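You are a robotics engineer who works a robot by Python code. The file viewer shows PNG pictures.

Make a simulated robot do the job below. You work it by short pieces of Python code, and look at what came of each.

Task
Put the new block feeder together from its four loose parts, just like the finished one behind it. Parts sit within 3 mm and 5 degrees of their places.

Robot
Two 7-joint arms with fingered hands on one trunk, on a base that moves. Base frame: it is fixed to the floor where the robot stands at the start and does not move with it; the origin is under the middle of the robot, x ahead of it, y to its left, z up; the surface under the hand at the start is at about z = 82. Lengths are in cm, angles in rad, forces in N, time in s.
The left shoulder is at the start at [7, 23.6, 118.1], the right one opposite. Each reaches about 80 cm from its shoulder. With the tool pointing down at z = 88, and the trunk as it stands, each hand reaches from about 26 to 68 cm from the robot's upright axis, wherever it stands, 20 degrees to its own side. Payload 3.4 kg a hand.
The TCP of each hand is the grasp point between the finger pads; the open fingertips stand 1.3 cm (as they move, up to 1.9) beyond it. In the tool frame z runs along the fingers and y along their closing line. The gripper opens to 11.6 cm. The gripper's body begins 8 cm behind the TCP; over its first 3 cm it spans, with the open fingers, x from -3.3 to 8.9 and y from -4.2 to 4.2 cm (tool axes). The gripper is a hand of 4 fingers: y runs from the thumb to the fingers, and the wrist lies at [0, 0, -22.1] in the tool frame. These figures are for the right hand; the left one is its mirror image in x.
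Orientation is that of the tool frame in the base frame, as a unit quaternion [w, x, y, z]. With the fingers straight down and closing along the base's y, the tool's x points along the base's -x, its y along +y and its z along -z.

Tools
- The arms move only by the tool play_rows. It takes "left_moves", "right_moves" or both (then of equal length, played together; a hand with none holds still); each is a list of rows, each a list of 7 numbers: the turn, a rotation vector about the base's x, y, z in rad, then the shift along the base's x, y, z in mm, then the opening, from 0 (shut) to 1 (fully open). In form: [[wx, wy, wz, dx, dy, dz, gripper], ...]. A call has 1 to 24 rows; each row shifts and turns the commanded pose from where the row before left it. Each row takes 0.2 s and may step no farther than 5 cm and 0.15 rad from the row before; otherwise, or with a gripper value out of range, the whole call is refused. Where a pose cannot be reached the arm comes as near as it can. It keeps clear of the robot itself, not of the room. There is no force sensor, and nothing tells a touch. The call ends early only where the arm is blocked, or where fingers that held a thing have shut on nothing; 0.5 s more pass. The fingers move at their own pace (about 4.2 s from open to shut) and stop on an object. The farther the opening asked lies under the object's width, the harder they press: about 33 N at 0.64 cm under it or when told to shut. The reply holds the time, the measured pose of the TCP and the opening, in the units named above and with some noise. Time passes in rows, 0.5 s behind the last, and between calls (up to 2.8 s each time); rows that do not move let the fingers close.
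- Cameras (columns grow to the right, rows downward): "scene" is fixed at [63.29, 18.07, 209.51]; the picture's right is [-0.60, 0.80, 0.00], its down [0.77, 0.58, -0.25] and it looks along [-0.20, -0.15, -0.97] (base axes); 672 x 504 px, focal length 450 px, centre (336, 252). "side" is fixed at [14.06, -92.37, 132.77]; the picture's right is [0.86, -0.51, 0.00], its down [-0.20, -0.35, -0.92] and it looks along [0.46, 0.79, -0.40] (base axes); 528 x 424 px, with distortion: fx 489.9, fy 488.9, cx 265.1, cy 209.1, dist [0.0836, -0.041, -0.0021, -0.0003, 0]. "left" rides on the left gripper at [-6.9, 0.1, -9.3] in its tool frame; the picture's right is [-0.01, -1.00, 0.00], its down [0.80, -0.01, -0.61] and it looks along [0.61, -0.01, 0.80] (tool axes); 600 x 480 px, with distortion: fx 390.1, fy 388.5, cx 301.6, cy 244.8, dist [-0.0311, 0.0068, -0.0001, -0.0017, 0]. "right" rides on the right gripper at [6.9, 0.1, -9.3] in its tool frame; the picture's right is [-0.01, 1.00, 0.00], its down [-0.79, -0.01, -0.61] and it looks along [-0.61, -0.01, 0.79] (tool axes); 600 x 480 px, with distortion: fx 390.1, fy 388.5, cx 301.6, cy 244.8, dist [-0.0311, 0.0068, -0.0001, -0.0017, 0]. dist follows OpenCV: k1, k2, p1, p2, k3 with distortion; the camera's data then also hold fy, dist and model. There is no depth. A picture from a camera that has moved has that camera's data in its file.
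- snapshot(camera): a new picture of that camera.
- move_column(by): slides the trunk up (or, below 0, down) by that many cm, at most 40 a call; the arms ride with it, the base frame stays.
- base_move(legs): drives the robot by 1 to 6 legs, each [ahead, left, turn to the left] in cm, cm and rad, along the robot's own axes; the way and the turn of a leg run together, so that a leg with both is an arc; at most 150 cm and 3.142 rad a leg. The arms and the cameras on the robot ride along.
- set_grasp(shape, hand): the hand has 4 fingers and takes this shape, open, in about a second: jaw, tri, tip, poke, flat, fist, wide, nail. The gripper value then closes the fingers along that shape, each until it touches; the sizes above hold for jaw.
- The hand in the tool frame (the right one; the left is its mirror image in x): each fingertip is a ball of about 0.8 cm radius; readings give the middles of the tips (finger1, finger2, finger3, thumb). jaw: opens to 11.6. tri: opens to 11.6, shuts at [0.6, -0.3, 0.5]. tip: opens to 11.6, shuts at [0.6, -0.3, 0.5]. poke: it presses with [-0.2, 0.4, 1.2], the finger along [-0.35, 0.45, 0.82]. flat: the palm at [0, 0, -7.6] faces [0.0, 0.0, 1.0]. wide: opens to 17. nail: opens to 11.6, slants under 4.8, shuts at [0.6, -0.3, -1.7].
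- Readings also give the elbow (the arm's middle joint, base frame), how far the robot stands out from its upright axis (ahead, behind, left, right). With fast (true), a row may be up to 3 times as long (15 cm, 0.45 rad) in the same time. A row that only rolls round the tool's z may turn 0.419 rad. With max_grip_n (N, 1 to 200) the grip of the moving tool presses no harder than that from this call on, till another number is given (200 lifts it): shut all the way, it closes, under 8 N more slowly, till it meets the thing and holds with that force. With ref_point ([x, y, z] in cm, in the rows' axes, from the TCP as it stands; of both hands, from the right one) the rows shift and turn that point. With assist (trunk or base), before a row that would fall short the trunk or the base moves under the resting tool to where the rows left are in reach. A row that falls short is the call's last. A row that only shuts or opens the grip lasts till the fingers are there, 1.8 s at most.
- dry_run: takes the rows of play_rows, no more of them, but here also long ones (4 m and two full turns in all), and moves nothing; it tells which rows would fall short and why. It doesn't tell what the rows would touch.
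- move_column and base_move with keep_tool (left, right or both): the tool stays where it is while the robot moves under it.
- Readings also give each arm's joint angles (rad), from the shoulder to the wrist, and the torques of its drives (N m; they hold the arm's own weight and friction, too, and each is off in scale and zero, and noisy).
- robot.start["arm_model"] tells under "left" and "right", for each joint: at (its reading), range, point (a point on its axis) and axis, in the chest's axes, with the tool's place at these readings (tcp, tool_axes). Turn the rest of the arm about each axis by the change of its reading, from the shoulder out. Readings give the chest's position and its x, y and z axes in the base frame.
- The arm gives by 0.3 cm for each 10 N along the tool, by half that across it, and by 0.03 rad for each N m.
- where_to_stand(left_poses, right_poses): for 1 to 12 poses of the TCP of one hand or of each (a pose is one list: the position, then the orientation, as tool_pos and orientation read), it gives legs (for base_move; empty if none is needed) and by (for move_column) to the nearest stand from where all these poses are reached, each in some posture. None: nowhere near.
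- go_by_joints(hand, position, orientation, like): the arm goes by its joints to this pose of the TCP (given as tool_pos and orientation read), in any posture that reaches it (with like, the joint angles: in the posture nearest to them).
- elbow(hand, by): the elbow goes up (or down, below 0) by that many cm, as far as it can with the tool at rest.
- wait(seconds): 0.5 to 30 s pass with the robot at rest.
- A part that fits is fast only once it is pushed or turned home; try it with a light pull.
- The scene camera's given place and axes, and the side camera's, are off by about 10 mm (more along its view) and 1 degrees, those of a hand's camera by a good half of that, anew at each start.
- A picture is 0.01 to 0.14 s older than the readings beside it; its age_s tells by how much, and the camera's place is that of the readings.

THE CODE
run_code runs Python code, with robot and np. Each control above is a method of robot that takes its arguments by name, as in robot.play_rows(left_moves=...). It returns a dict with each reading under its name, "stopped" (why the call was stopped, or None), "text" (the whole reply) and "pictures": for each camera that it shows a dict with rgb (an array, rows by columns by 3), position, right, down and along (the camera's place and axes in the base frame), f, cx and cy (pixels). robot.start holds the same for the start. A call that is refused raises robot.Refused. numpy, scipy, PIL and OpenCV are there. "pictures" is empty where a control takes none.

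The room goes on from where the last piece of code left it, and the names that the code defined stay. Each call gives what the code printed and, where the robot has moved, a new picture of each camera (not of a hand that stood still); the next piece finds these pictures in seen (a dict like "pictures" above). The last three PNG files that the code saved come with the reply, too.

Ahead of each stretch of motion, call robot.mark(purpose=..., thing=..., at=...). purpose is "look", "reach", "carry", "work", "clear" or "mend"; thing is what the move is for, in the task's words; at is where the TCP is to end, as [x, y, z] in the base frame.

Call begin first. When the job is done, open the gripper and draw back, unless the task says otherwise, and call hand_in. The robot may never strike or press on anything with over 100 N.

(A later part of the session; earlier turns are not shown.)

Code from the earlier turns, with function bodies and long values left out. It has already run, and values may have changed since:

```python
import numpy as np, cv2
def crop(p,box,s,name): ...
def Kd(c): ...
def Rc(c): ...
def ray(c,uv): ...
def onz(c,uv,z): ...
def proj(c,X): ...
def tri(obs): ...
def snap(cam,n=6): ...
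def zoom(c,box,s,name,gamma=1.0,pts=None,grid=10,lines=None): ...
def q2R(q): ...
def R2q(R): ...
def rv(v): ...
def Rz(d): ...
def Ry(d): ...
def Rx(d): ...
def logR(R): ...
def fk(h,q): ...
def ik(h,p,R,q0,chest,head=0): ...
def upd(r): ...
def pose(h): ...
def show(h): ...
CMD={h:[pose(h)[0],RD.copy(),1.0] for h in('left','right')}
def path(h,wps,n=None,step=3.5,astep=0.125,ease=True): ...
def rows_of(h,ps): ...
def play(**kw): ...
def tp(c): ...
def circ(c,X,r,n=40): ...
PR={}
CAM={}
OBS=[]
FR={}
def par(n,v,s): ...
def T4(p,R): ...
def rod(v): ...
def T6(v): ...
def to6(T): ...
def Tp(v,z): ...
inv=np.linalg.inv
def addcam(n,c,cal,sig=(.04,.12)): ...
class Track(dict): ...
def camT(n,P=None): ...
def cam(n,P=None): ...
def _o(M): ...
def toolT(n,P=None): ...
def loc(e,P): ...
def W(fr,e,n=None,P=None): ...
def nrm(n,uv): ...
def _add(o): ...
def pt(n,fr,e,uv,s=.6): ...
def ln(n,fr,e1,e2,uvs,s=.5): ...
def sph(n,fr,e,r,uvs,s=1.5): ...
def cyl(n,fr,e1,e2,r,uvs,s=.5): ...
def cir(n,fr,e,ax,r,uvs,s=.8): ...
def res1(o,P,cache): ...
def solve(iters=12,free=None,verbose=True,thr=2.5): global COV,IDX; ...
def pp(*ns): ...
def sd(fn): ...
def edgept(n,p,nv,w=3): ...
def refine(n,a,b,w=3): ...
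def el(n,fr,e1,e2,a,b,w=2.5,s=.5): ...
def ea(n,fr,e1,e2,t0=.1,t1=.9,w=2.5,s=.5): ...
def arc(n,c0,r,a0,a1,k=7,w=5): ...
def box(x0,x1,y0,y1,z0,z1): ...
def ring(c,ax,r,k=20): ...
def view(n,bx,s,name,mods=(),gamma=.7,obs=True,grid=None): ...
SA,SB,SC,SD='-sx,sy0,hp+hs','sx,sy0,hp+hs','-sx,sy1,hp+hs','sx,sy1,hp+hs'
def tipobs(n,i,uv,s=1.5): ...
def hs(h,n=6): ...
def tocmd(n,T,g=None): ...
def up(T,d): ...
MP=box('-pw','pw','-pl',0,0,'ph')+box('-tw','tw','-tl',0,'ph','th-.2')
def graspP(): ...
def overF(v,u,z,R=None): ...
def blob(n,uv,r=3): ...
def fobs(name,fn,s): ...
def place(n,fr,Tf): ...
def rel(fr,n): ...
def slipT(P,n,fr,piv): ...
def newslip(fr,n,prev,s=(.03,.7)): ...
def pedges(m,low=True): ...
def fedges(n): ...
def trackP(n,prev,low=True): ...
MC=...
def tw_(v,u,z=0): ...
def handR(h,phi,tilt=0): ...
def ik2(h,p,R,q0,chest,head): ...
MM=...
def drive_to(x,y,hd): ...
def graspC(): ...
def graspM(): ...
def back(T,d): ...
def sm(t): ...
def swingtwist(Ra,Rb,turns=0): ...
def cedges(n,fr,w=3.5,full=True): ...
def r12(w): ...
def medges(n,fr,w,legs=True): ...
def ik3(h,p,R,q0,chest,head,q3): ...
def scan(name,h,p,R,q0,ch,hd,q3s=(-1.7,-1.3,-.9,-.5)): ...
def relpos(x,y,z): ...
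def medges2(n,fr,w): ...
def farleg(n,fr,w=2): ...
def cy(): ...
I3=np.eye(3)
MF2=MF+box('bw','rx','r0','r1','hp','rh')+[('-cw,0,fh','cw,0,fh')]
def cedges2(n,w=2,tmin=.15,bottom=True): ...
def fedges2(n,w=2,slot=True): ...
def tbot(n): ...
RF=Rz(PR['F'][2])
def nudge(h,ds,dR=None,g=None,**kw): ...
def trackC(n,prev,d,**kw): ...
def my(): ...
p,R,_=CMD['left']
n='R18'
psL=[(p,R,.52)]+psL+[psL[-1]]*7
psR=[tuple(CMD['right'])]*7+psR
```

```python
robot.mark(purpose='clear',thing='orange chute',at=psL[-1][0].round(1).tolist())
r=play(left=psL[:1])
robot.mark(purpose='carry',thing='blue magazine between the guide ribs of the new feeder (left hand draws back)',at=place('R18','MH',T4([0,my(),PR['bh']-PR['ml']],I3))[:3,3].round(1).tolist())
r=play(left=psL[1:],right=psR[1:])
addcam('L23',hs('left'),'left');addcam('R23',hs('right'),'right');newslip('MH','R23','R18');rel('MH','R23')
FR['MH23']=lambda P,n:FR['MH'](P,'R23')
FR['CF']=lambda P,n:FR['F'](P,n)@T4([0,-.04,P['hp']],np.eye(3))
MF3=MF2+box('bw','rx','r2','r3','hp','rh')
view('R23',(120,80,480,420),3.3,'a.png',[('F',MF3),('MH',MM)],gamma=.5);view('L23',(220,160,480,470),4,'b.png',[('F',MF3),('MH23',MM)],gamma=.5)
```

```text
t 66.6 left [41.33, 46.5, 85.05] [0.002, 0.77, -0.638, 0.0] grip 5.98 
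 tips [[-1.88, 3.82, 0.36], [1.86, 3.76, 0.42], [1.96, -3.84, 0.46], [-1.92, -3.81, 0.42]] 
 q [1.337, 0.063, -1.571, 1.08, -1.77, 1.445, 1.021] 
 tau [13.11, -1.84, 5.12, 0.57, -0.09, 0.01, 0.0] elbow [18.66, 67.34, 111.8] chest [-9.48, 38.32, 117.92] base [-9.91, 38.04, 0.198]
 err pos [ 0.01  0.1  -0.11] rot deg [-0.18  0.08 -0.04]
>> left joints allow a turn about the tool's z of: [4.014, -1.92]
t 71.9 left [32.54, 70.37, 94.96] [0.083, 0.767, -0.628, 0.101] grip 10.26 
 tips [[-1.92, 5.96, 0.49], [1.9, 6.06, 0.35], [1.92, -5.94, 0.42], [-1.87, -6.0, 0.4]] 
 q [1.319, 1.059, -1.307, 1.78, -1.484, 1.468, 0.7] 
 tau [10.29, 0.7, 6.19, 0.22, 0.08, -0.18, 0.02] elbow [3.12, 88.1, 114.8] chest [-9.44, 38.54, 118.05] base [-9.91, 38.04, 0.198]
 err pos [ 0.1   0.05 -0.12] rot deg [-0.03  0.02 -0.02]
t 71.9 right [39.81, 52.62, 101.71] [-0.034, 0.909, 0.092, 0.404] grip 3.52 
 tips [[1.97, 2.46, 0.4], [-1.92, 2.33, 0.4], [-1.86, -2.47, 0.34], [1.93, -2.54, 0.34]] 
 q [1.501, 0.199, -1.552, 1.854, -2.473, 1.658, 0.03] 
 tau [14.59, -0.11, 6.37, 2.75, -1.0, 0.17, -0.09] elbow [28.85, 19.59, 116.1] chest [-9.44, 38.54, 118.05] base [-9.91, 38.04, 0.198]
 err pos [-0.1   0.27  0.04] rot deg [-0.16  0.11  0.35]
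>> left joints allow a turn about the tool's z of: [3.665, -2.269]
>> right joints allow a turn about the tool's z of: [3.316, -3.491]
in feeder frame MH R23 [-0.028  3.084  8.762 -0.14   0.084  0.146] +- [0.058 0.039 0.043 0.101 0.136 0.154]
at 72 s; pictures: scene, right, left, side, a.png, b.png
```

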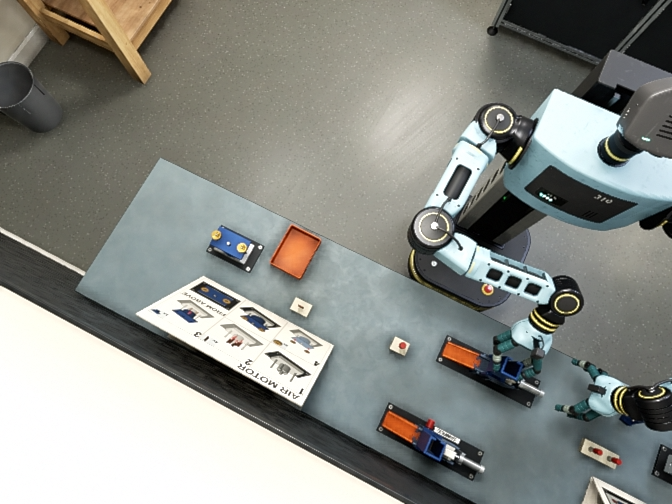

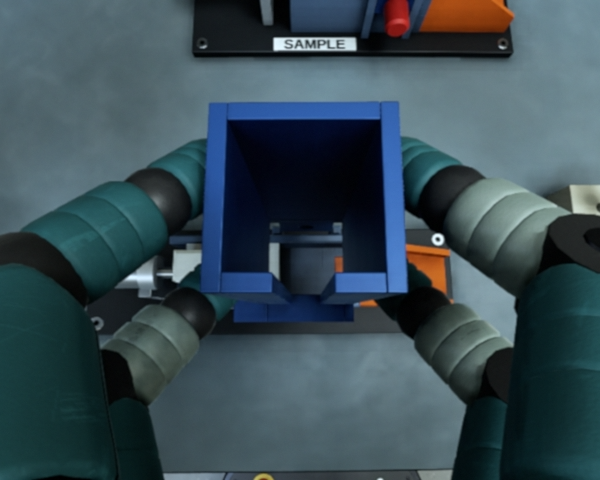

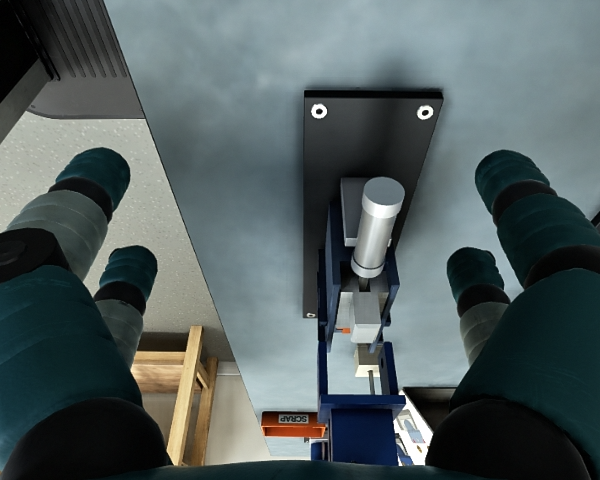

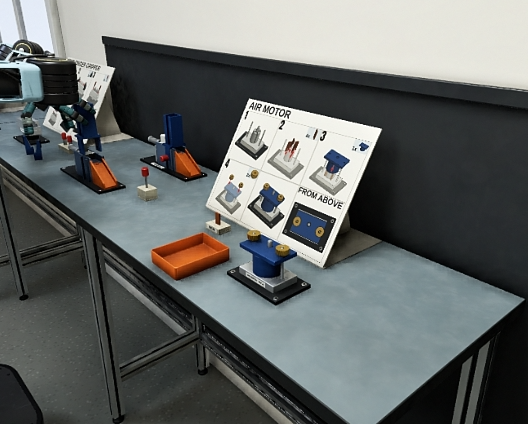

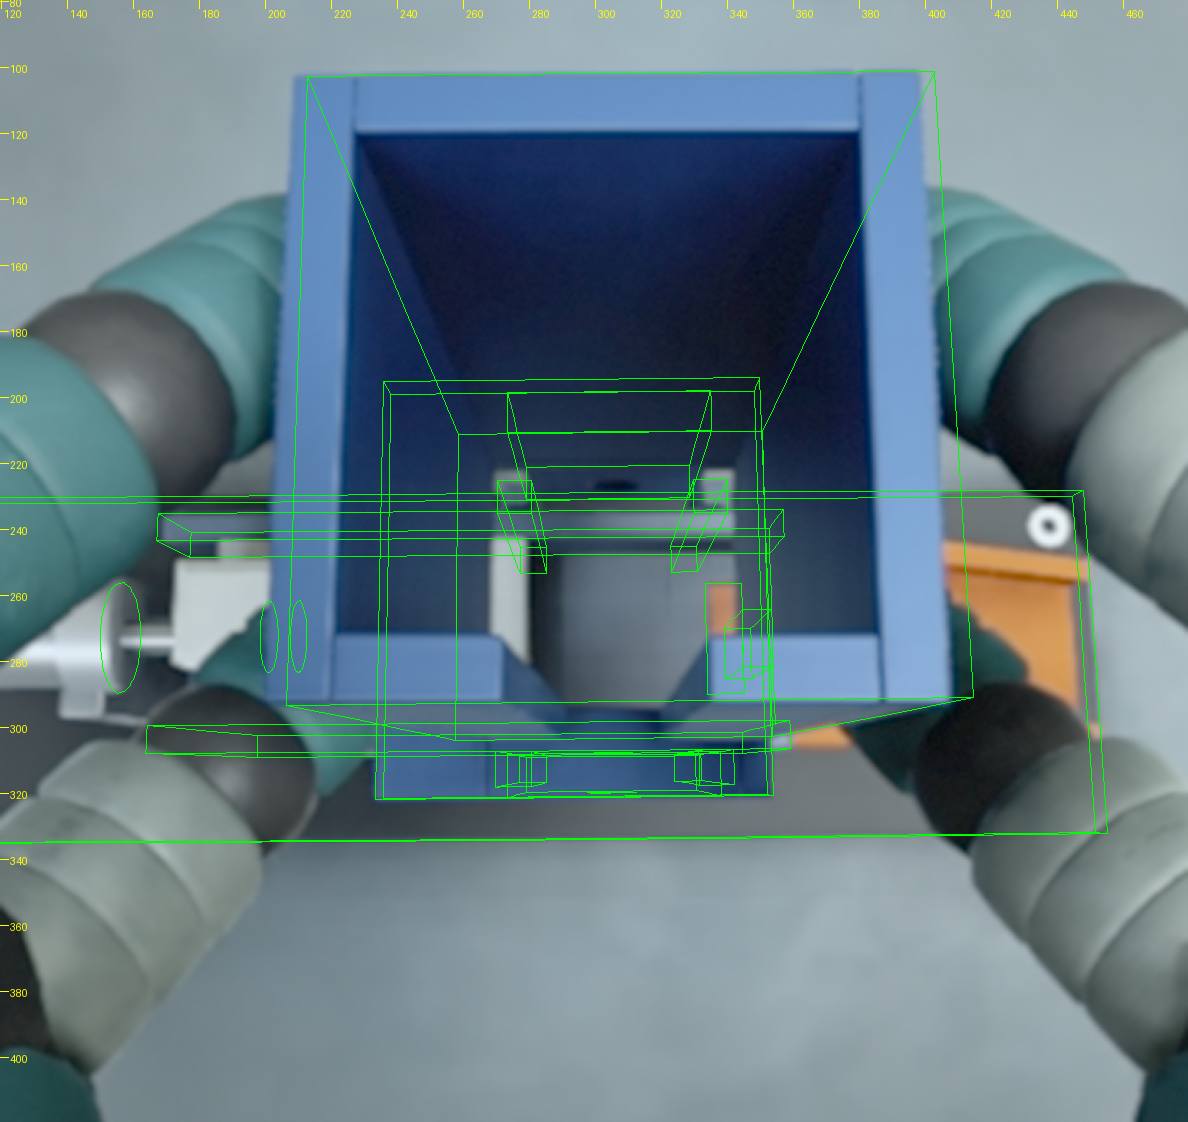

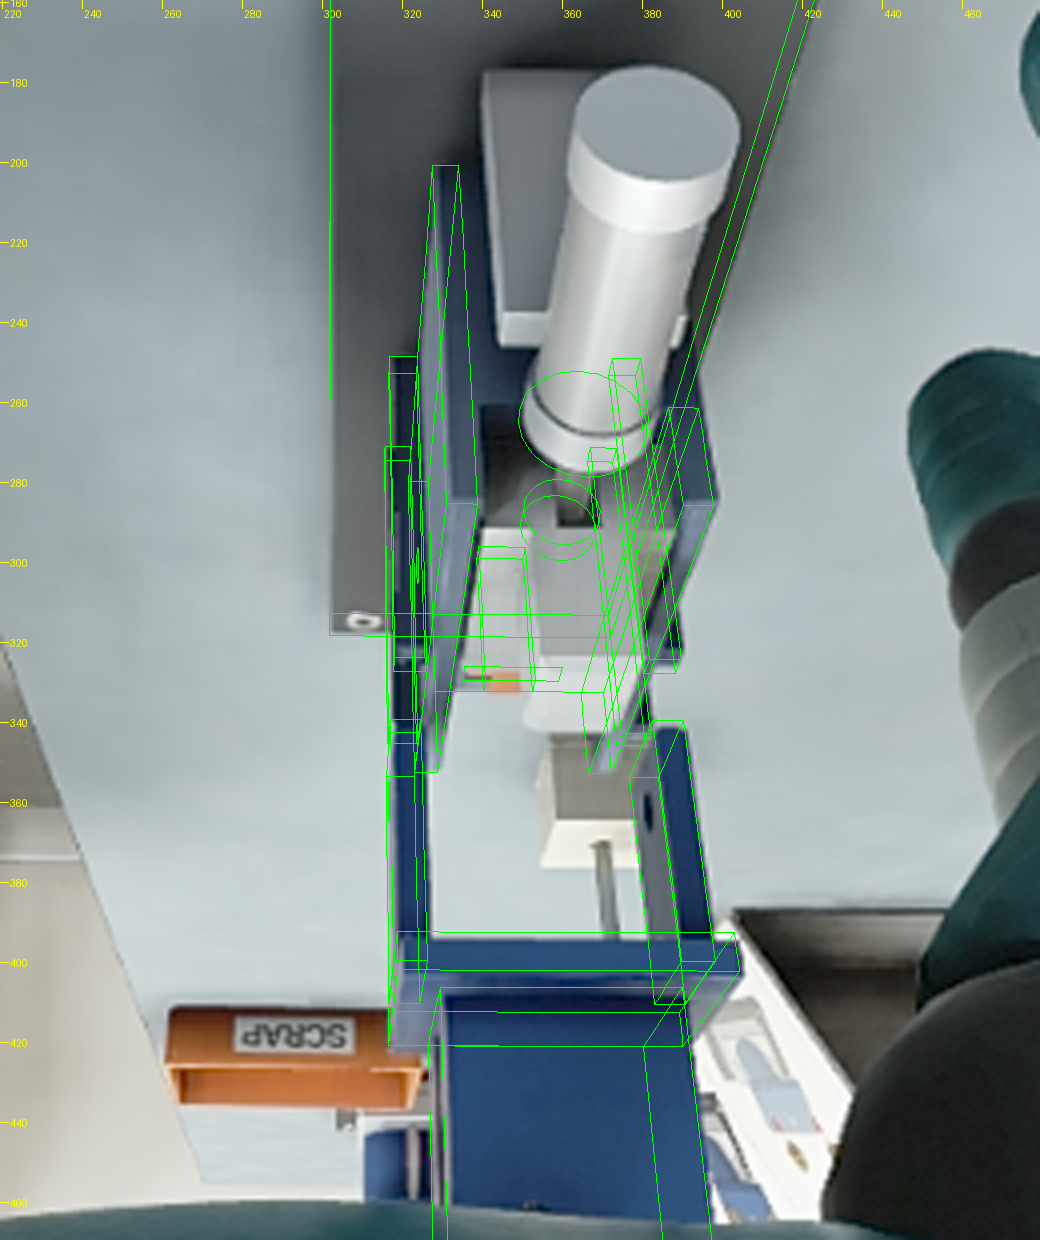

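```python
n='R23'
for e,uv in [('mt,mu,mh',(208.5,102.7)),('mt,-mu,mh',(398.3,101)),('-mt,mu,mh',(199.8,292)),('-mt,-mu,mh',(407.5,291.8))]: pt(n,'MH',e,uv,1.5)
solve(verbose=False)
def scr(n,fr,es,r=2):
    for e in es:
        uv=proj(cam(n),W(fr,e))[0];b=blob(n,uv,r)
        if np.linalg.norm(np.array(b)-uv)<3: pt(n,fr,e,b,.5)
        else: print('screw off',e,uv,b)
def rfeed(n,w=3):
    scr(n,'F',[SB]);ea(n,'F','-px,-1.5,hp','-px,7,hp',0,1,w=w);ea(n,'G','-px,py0,0','-px,py1,0',w=w);ea(n,'G','-px,py1,hp','px,py1,hp',.05,.5,w=w);ea(n,'G','-px,py0,hp','px,py0,hp',.03,.3,w=w)
def lfeed(n,w=3):
    scr(n,'F',[SC,SD],3);ea(n,'F','-px,py0,hp','-px,py1,hp',.05,.95,w=w);ea(n,'F','px,bl,hp','px,py1,hp',.1,.9,w=w);ea(n,'F','-px,py1,0','px,py1,0',w=w);ea(n,'F','-px,py0,hp','px,py0,hp',.02,.16,w=w)
    ea(n,'F','bw,6,bh-.1','bw,bl,bh-.1',.1,.9,w=w);ea(n,'F','bw,bl,fh','bw,bl,bh',-.5,.8,w=w)
def lmag(n,fr,w=3,t0=.1):
    ea(n,fr,'lx1,ly,0','lx1,ly,ml',t0,.85,w=w);ea(n,fr,'-lx0,ly,0','-lx0,ly,ml',max(t0,.3),.85,w=w);ea(n,fr,'-lx1,-ly,0','-lx1,-ly,ml',t0,.7,w=w);ea(n,fr,'-fx,fy,ml','fx,fy,ml',.15,.55,w=w);ea(n,fr,'mt,mu,mf','mt,mu,mh',.05,.3,w=w)
medges2(n,'MH',2);rfeed(n);lfeed('L23');lmag('L23','MH23');ea('L23','MH23','lx0,ly,0','lx1,ly,0',.25,.8,w=3)
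solve(thr=3);pp('n_R23 n_L23 sl_MH_R23 lx0 lx1 ly bw r1 r2');rel('MH',n);print(my())
view('R23',(255,205,360,300),11,'a.png',gamma=.55,obs=False);view('R23',(255,205,360,300),11,'b.png',[('F',MF3),('MH',MM),('PF',MP)],gamma=.55)
view('L23',(295,270,425,430),7,'c.png',[('F',MF3),('MH23',MM)],gamma=.5)
```

```text
cost 467.5 n 1635 it 2
n_R23 [-0.017  0.01  -0.093  0.028  0.004 -0.039] +- [0.063 0.055 0.045 0.098 0.102 0.105]
n_L23 [-0.033 -0.015  0.054 -0.027 -0.059  0.061] +- [0.053 0.057 0.058 0.096 0.1   0.089]
sl_MH_R23 [-0.001 -0.064 -0.001 -1.058 -0.07  -0.202] +- [0.01  0.006 0.013 0.127 0.124 0.106]
lx0 2.158 +- [0.02]
lx1 2.733 +- [0.012]
ly 1.391 +- [0.012]
bw 2.095 +- [0.005]
r1 1.55 +- [0.011]
r2 4.439 +- [0.017]
in feeder frame MH R23 [-0.06   3.011  8.872 -1.014  0.063 -0.446] +- [0.025 0.043 0.039 0.127 0.145 0.136]
2.9943664339805816
at 72 s; pictures: a.png, b.png, c.png
```

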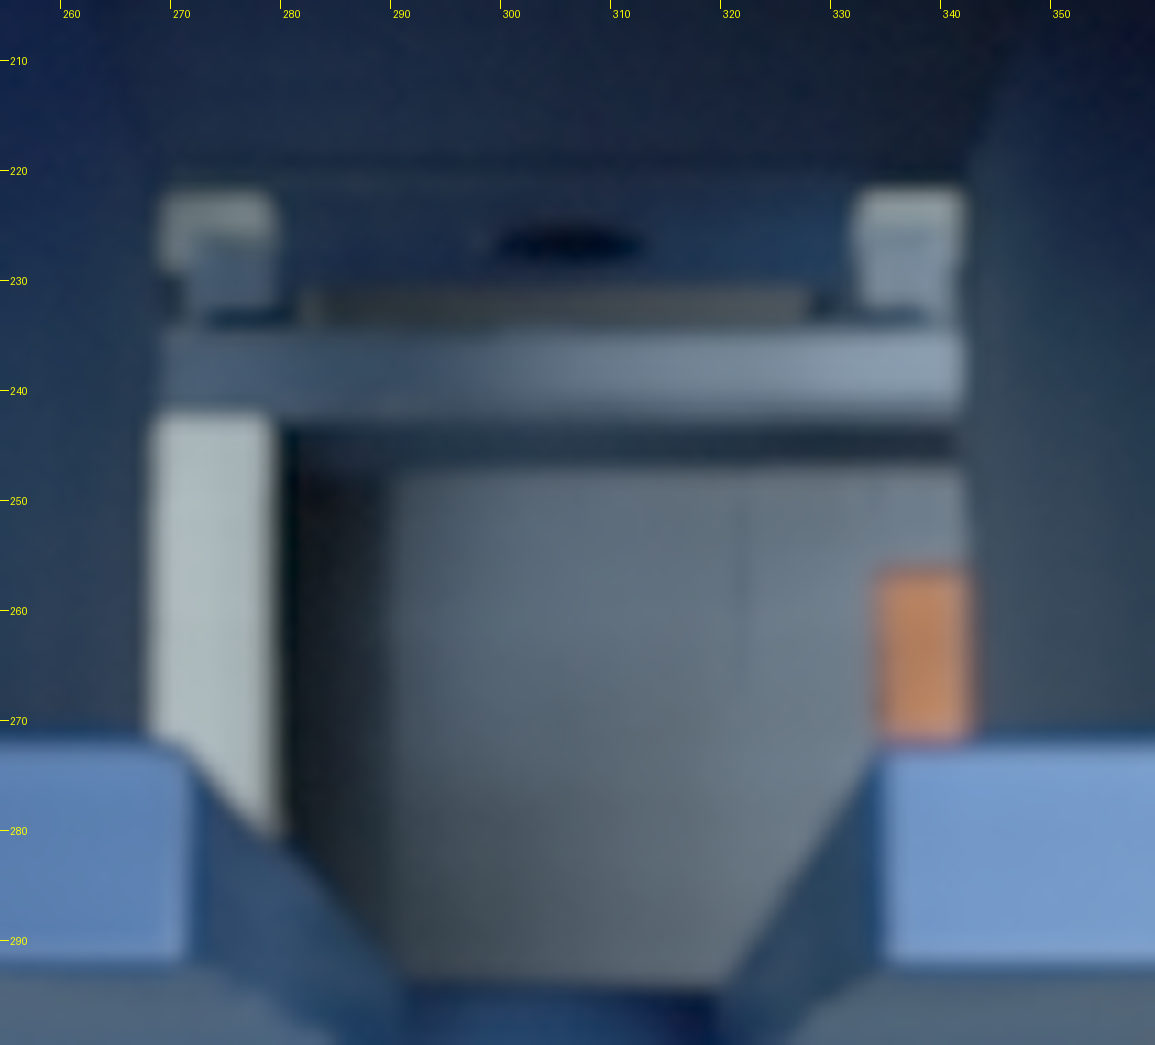

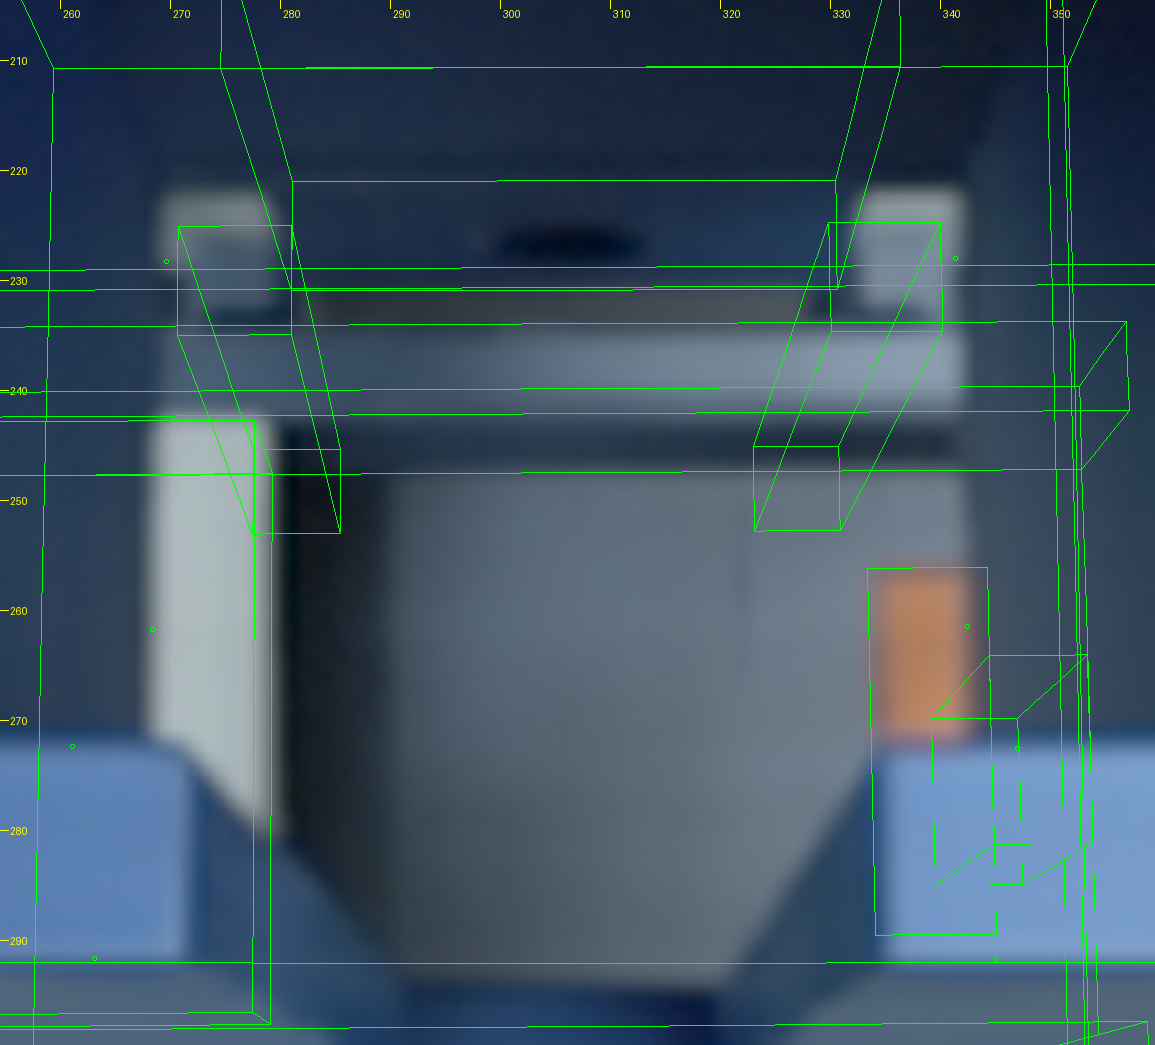

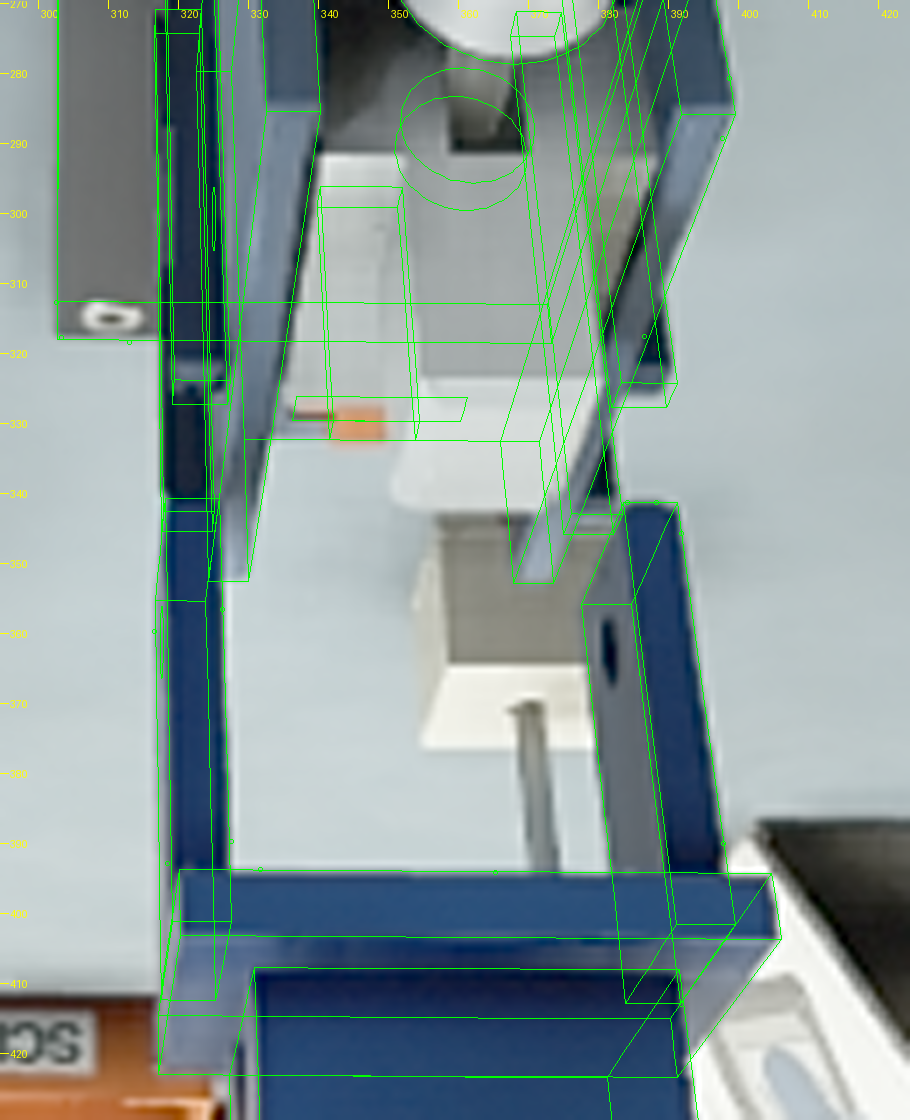

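```python
Tt=place('R23','MH',T4([0,my(),PR['bh']+.1],I3))
r=play(right=path('right',[tocmd('R23',Tt,0)],n=3))
def trackM(k,prev,t0=.1,legend=True):
    n='R%d'%k;nl='L%d'%k;addcam(n,hs('right'),'right');addcam(nl,hs('left'),'left');newslip('MH',n,'R%d'%prev)
    FR['MH%d'%k]=lambda P,m:FR['MH'](P,n)
    PR['n_'+nl]=to6(inv(CAM[nl]['T0']@T6(PR['cal_left']))@camT('L%d'%prev))
    medges2(n,'MH',4);rfeed(n);lfeed(nl);solve(verbose=False);medges2(n,'MH',2);rfeed(n,2);lfeed(nl,2);lmag(nl,'MH%d'%k,2.5,t0)
    if legend: ea(nl,'MH%d'%k,'lx0,ly,0','lx1,ly,0',.25,.8,w=2)
    ea(n,'F','bw,1.7,bh-.1','bw,4.2,bh-.1',0,1,w=1.5,s=1);ea(n,'F','cw,1.7,fh','cw,3.6,fh',0,1,w=1.5,s=1)
    solve(thr=3);pp('sl_MH_'+n);rel('MH',n)
    view(n,(190,85,430,340),4,'a.png',[('F',MF3),('MH',MM)],gamma=.55);view(nl,(295,240,425,430),6,'b.png',[('F',MF3),('MH%d'%k,MM)],gamma=.5)
trackM(24,23,legend=False)
```

```text
t 72.8 right [39.97, 52.25, 101.06] [-0.043, 0.908, 0.091, 0.406] grip 3.52 
 tips [[1.97, 2.46, 0.4], [-1.92, 2.33, 0.4], [-1.86, -2.47, 0.34], [1.93, -2.54, 0.34]] 
 q [1.487, 0.223, -1.562, 1.874, -2.496, 1.632, 0.044] 
 tau [14.03, -0.55, 6.33, 2.64, -1.07, 0.22, -0.04] elbow [28.97, 18.86, 115.66] chest [-9.44, 38.54, 118.05] base [-9.91, 38.04, 0.198]
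 err pos [-0.03  0.09  0.15] rot deg [-0.16 -0.18  0.22]
>> right joints allow a turn about the tool's z of: [3.316, -3.491]
cost 510.9 n 1705 it 2
  big R24 F ('sx,sy0,hp+hs',) [-2.2  0.8]
sl_MH_R24 [ 0.    -0.001 -0.002 -0.023 -0.022  0.007] +- [0.01  0.006 0.012 0.136 0.122 0.105]
in feeder frame MH R24 [ 0.048  3.052  8.25   0.047 -0.239 -0.13 ] +- [0.024 0.045 0.04  0.127 0.139 0.142]
at 73 s; pictures: scene, right, side, a.png, b.png
```

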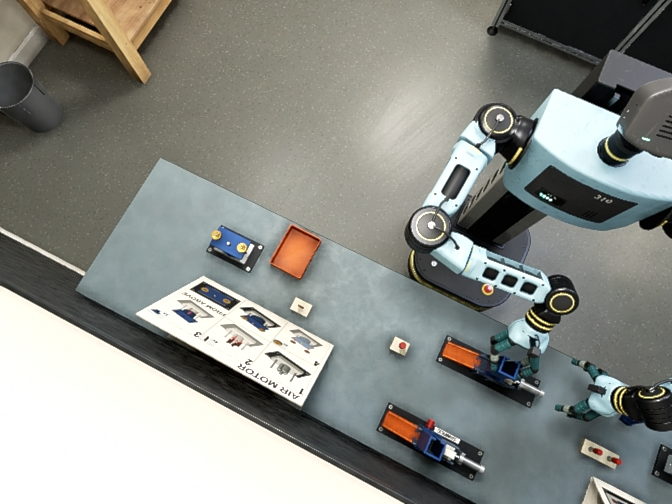

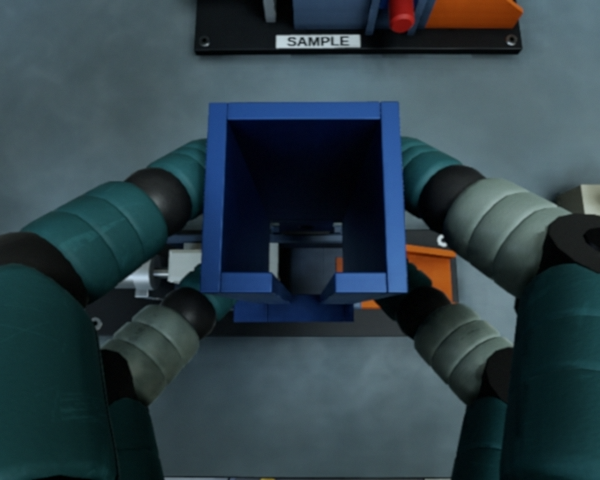

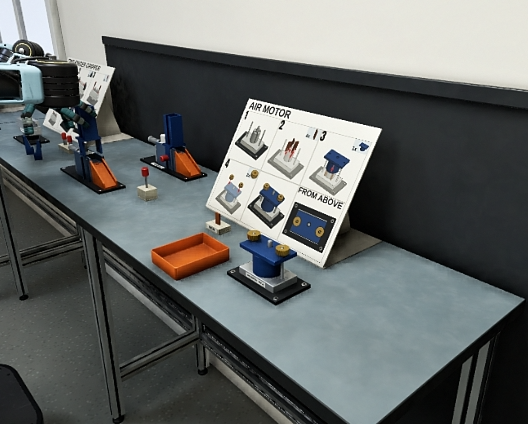

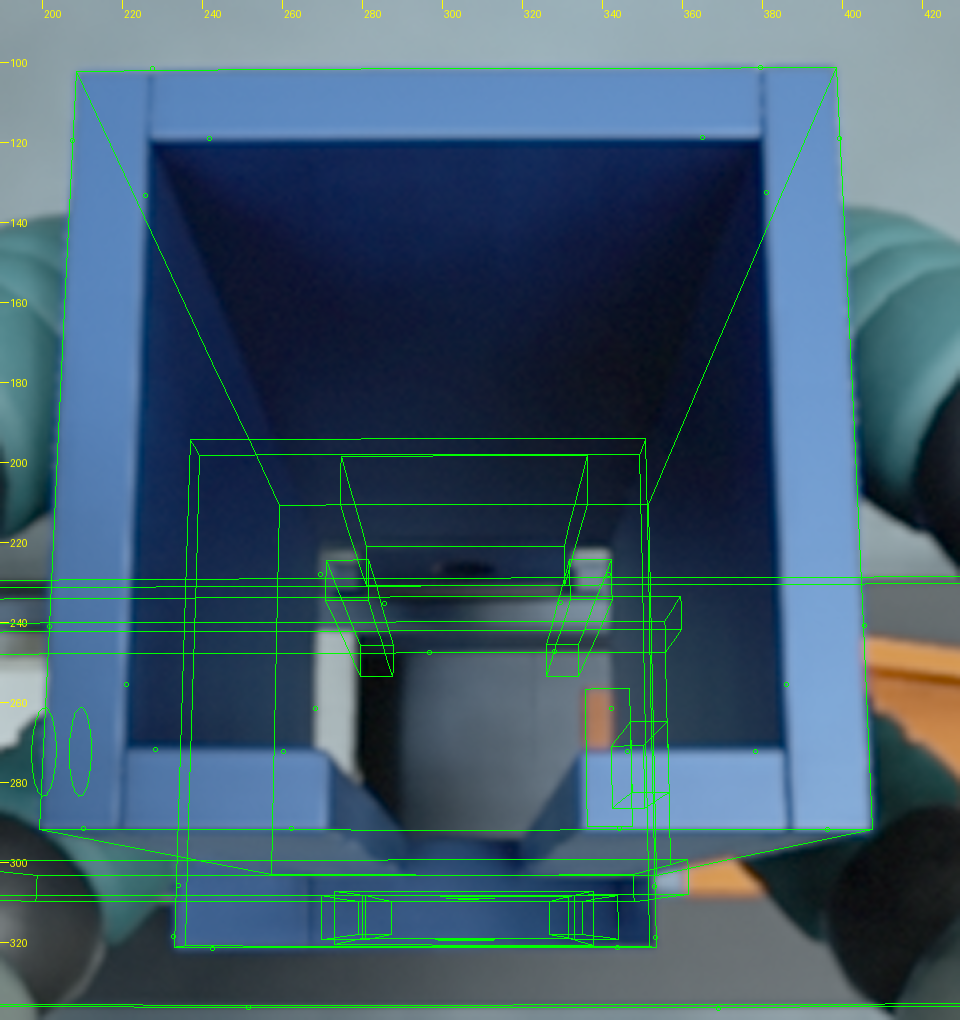

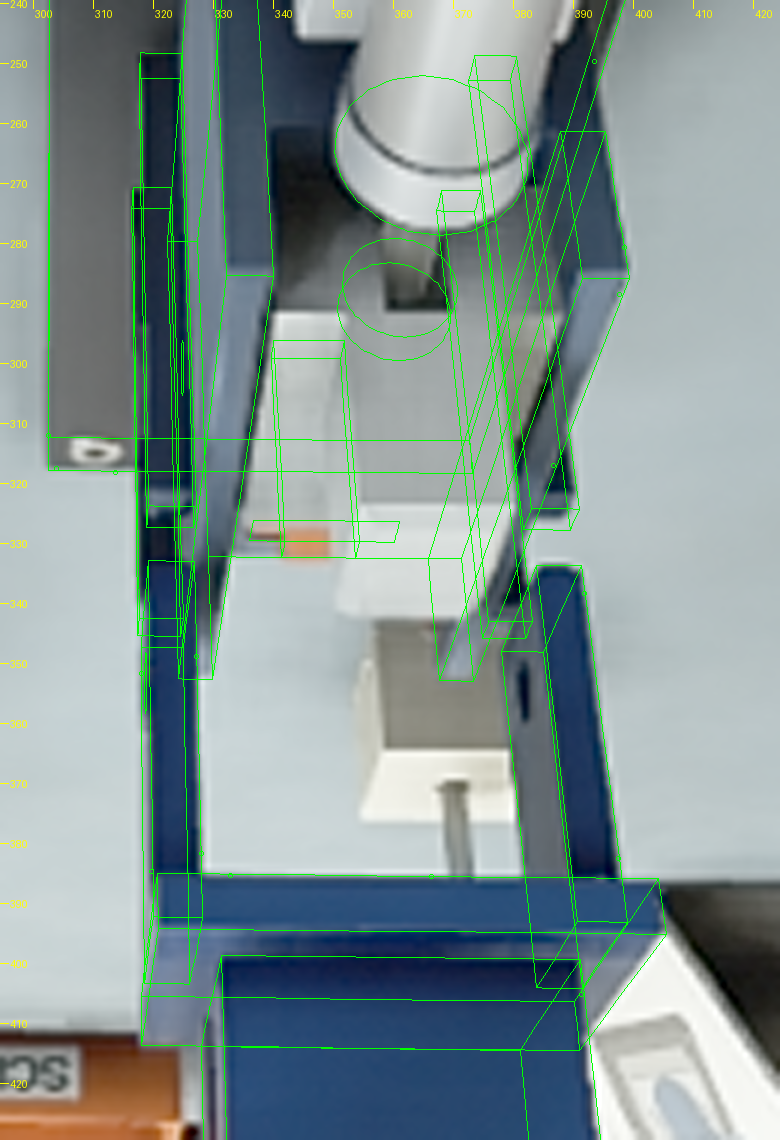

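```python
OBS[:]=[o for o in OBS if not(o['n']=='R24' and o['e']==(SB,))]
def rfeed(n,w=3):
    ea(n,'F','-px,-1.5,hp','-px,7,hp',0,1,w=w);ea(n,'G','-px,py0,0','-px,py1,0',w=w);ea(n,'G','-px,py1,hp','px,py1,hp',.05,.4,w=w);ea(n,'G','-px,py0,hp','px,py0,hp',.03,.3,w=w)
r=nudge('right',[(-.04,-.05,-z) for z in(.2,.45,.75,1.0,1.25)])
trackM(25,24,t0=.3,legend=False)
```

```text
t 74.2 right [39.83, 52.12, 99.78] [-0.044, 0.908, 0.091, 0.406] grip 3.52 
 tips [[1.97, 2.46, 0.4], [-1.92, 2.33, 0.4], [-1.86, -2.47, 0.34], [1.93, -2.54, 0.34]] 
 q [1.47, 0.229, -1.585, 1.876, -2.52, 1.616, 0.059] 
 tau [13.98, -0.01, 6.05, 2.62, -0.98, 0.37, -0.08] elbow [28.75, 18.76, 115.31] chest [-9.45, 38.57, 118.05] base [-9.91, 38.04, 0.198]
 err pos [-0.14  0.02  0.12] rot deg [-0.05 -0.17  0.27]
>> right joints allow a turn about the tool's z of: [3.142, -3.491]
  rough edge L25 -px,py1,0 px,py1,0 0.49 34.5
  rough edge L25 -px,py1,0 px,py1,0 0.37 28.1
  rough edge R25 bw,1.7,bh-.1 bw,4.2,bh-.1 0.53 1.5
cost 520.6 n 1771 it 1
  big L25 F ('-px,py1,0', 'px,py1,0') [-2.3  0.6]
sl_MH_R25 [-0.001 -0.002  0.002  0.145  0.028  0.105] +- [0.01  0.006 0.013 0.139 0.122 0.107]
in feeder frame MH R25 [ 0.011  2.918  6.997  0.242 -0.203  0.097] +- [0.024 0.049 0.04  0.126 0.139 0.148]
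at 74 s; pictures: scene, right, side, a.png, b.png
```

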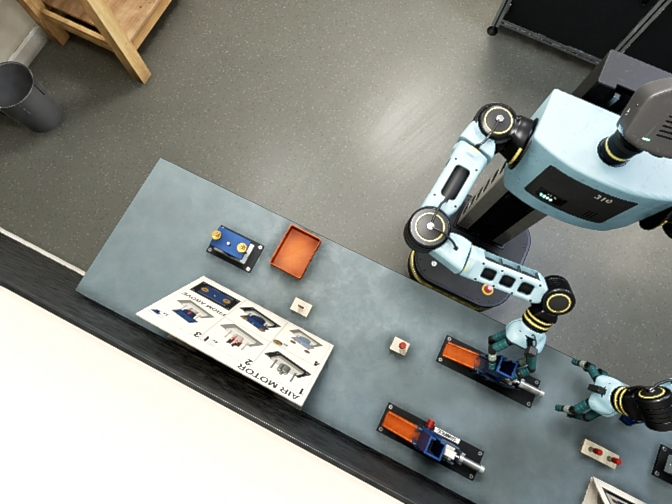

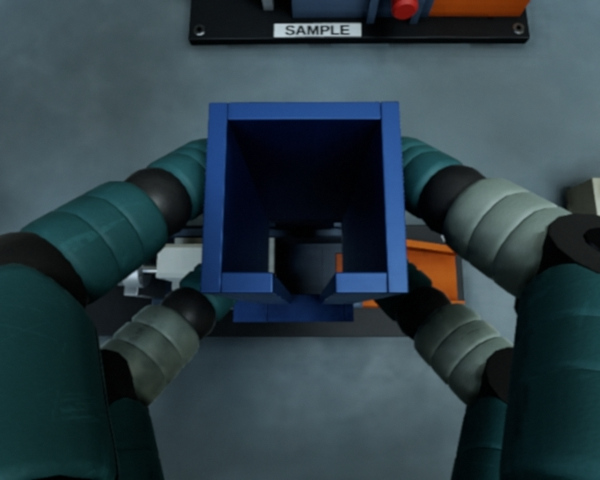

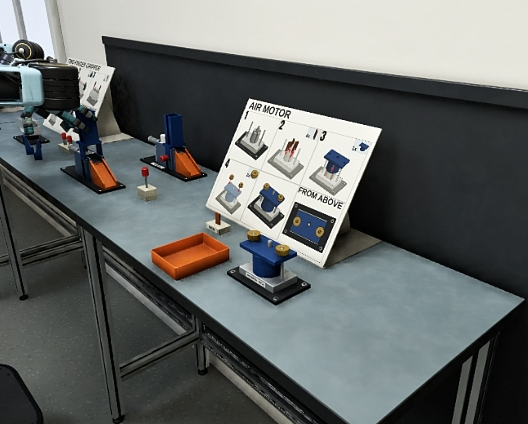

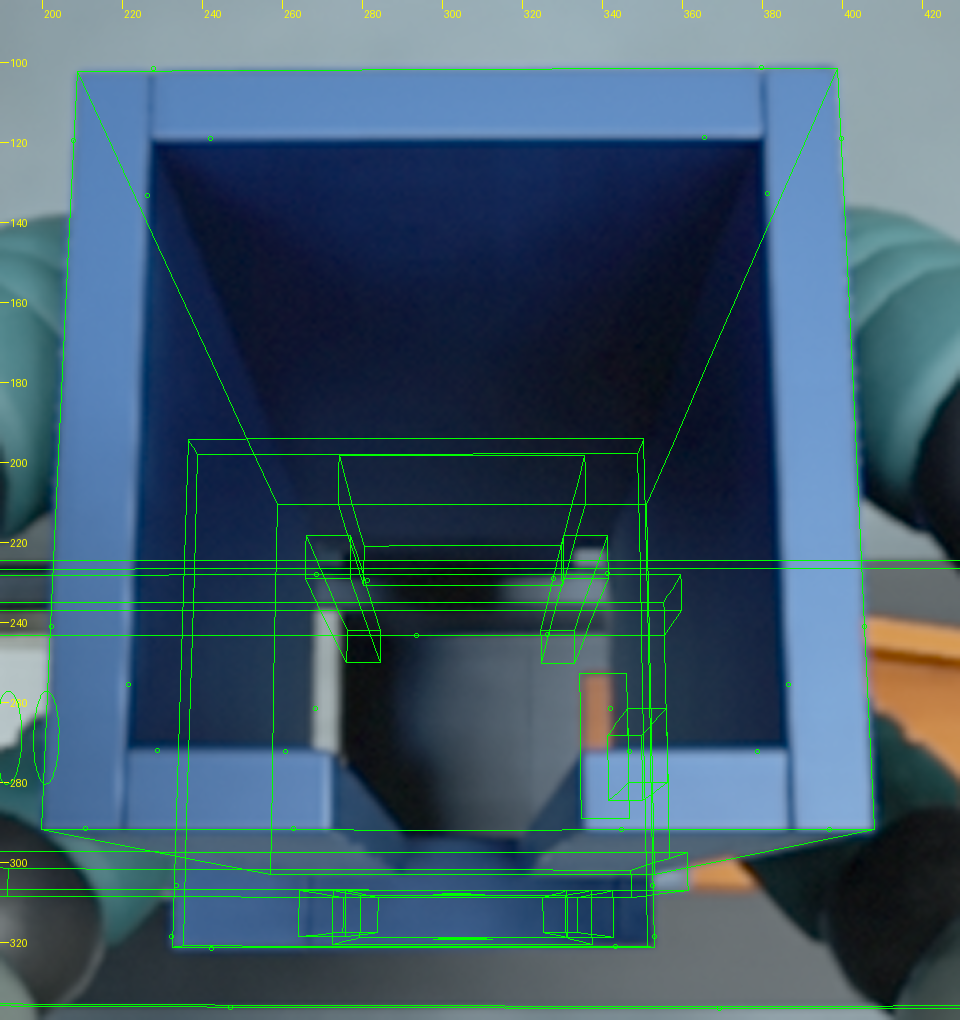

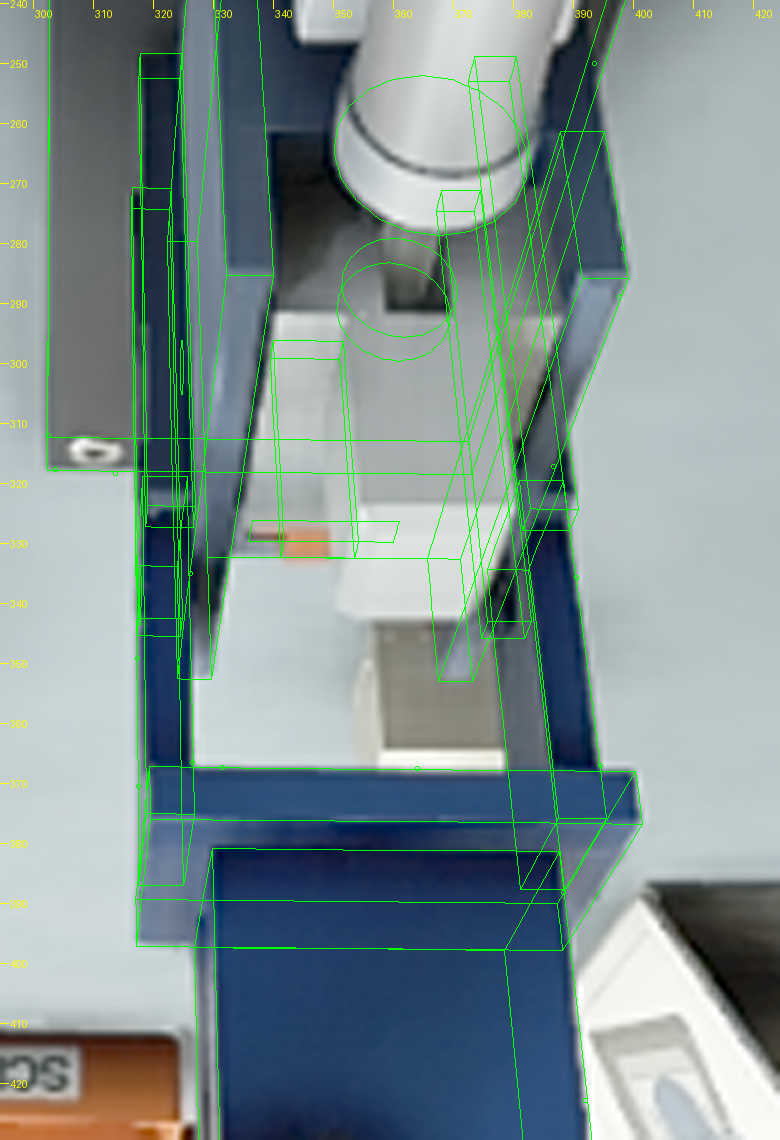

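```python
r=nudge('right',[(0,.04,-z) for z in(.3,.8,1.4,2.0,2.55,3.0,3.3,3.55)])
def lmag(n,fr,w=3,t0=.1):
    ea(n,fr,'mt,mu,mf','mt,mu,mh',.1,.8,w=w);ea(n,fr,'-mt,-mu,mf','-mt,-mu,mh',.1,.35,w=w);ea(n,fr,'-fx,fy,ml','fx,fy,ml',.22,.38,w=4);ea(n,fr,'fx,fy,mf','fx,-fy0,mf',.05,.4,w=w)
trackM(26,25,legend=False);print('home z',PR['bh']-PR['ml'])
```

```text
t 76.0 right [39.95, 52.26, 96.44] [-0.044, 0.908, 0.091, 0.406] grip 3.52 
 tips [[1.97, 2.46, 0.4], [-1.92, 2.33, 0.4], [-1.86, -2.47, 0.34], [1.93, -2.54, 0.34]] 
 q [1.421, 0.222, -1.646, 1.85, -2.585, 1.573, 0.094] 
 tau [12.68, -0.2, 5.2, 2.02, -0.72, 0.29, -0.15] elbow [28.8, 18.55, 113.86] chest [-9.45, 38.55, 118.05] base [-9.9, 38.04, 0.198]
 err pos [-0.01  0.12  0.33] rot deg [-0.05 -0.17  0.27]
>> right joints allow a turn about the tool's z of: [3.142, -3.665]
  rough edge R26 bw,1.7,bh-.1 bw,4.2,bh-.1 0.58 0.3
cost 598.2 n 1837 it 2
  big L25 F ('-px,py1,0', 'px,py1,0') [-2.4  0.6]
  big R26 MH ('-mi,mi,ml', 'mi,mi,ml') [2.  1.8]
  big R26 G ('-px,py1,hp', 'px,py1,hp') [2.4 0.2]
  big R26 G ('-px,py0,hp', 'px,py0,hp') [-3.4 -0.2]
sl_MH_R26 [-0.001  0.007  0.001 -0.276 -0.322 -0.134] +- [0.01  0.006 0.013 0.142 0.127 0.107]
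in feeder frame MH R26 [ 0.014  2.778  3.615 -0.329  0.005 -0.134] +- [0.026 0.048 0.039 0.128 0.134 0.144]
home z 3.6148121829992856
at 76 s; pictures: scene, right, side, a.png, b.png
```

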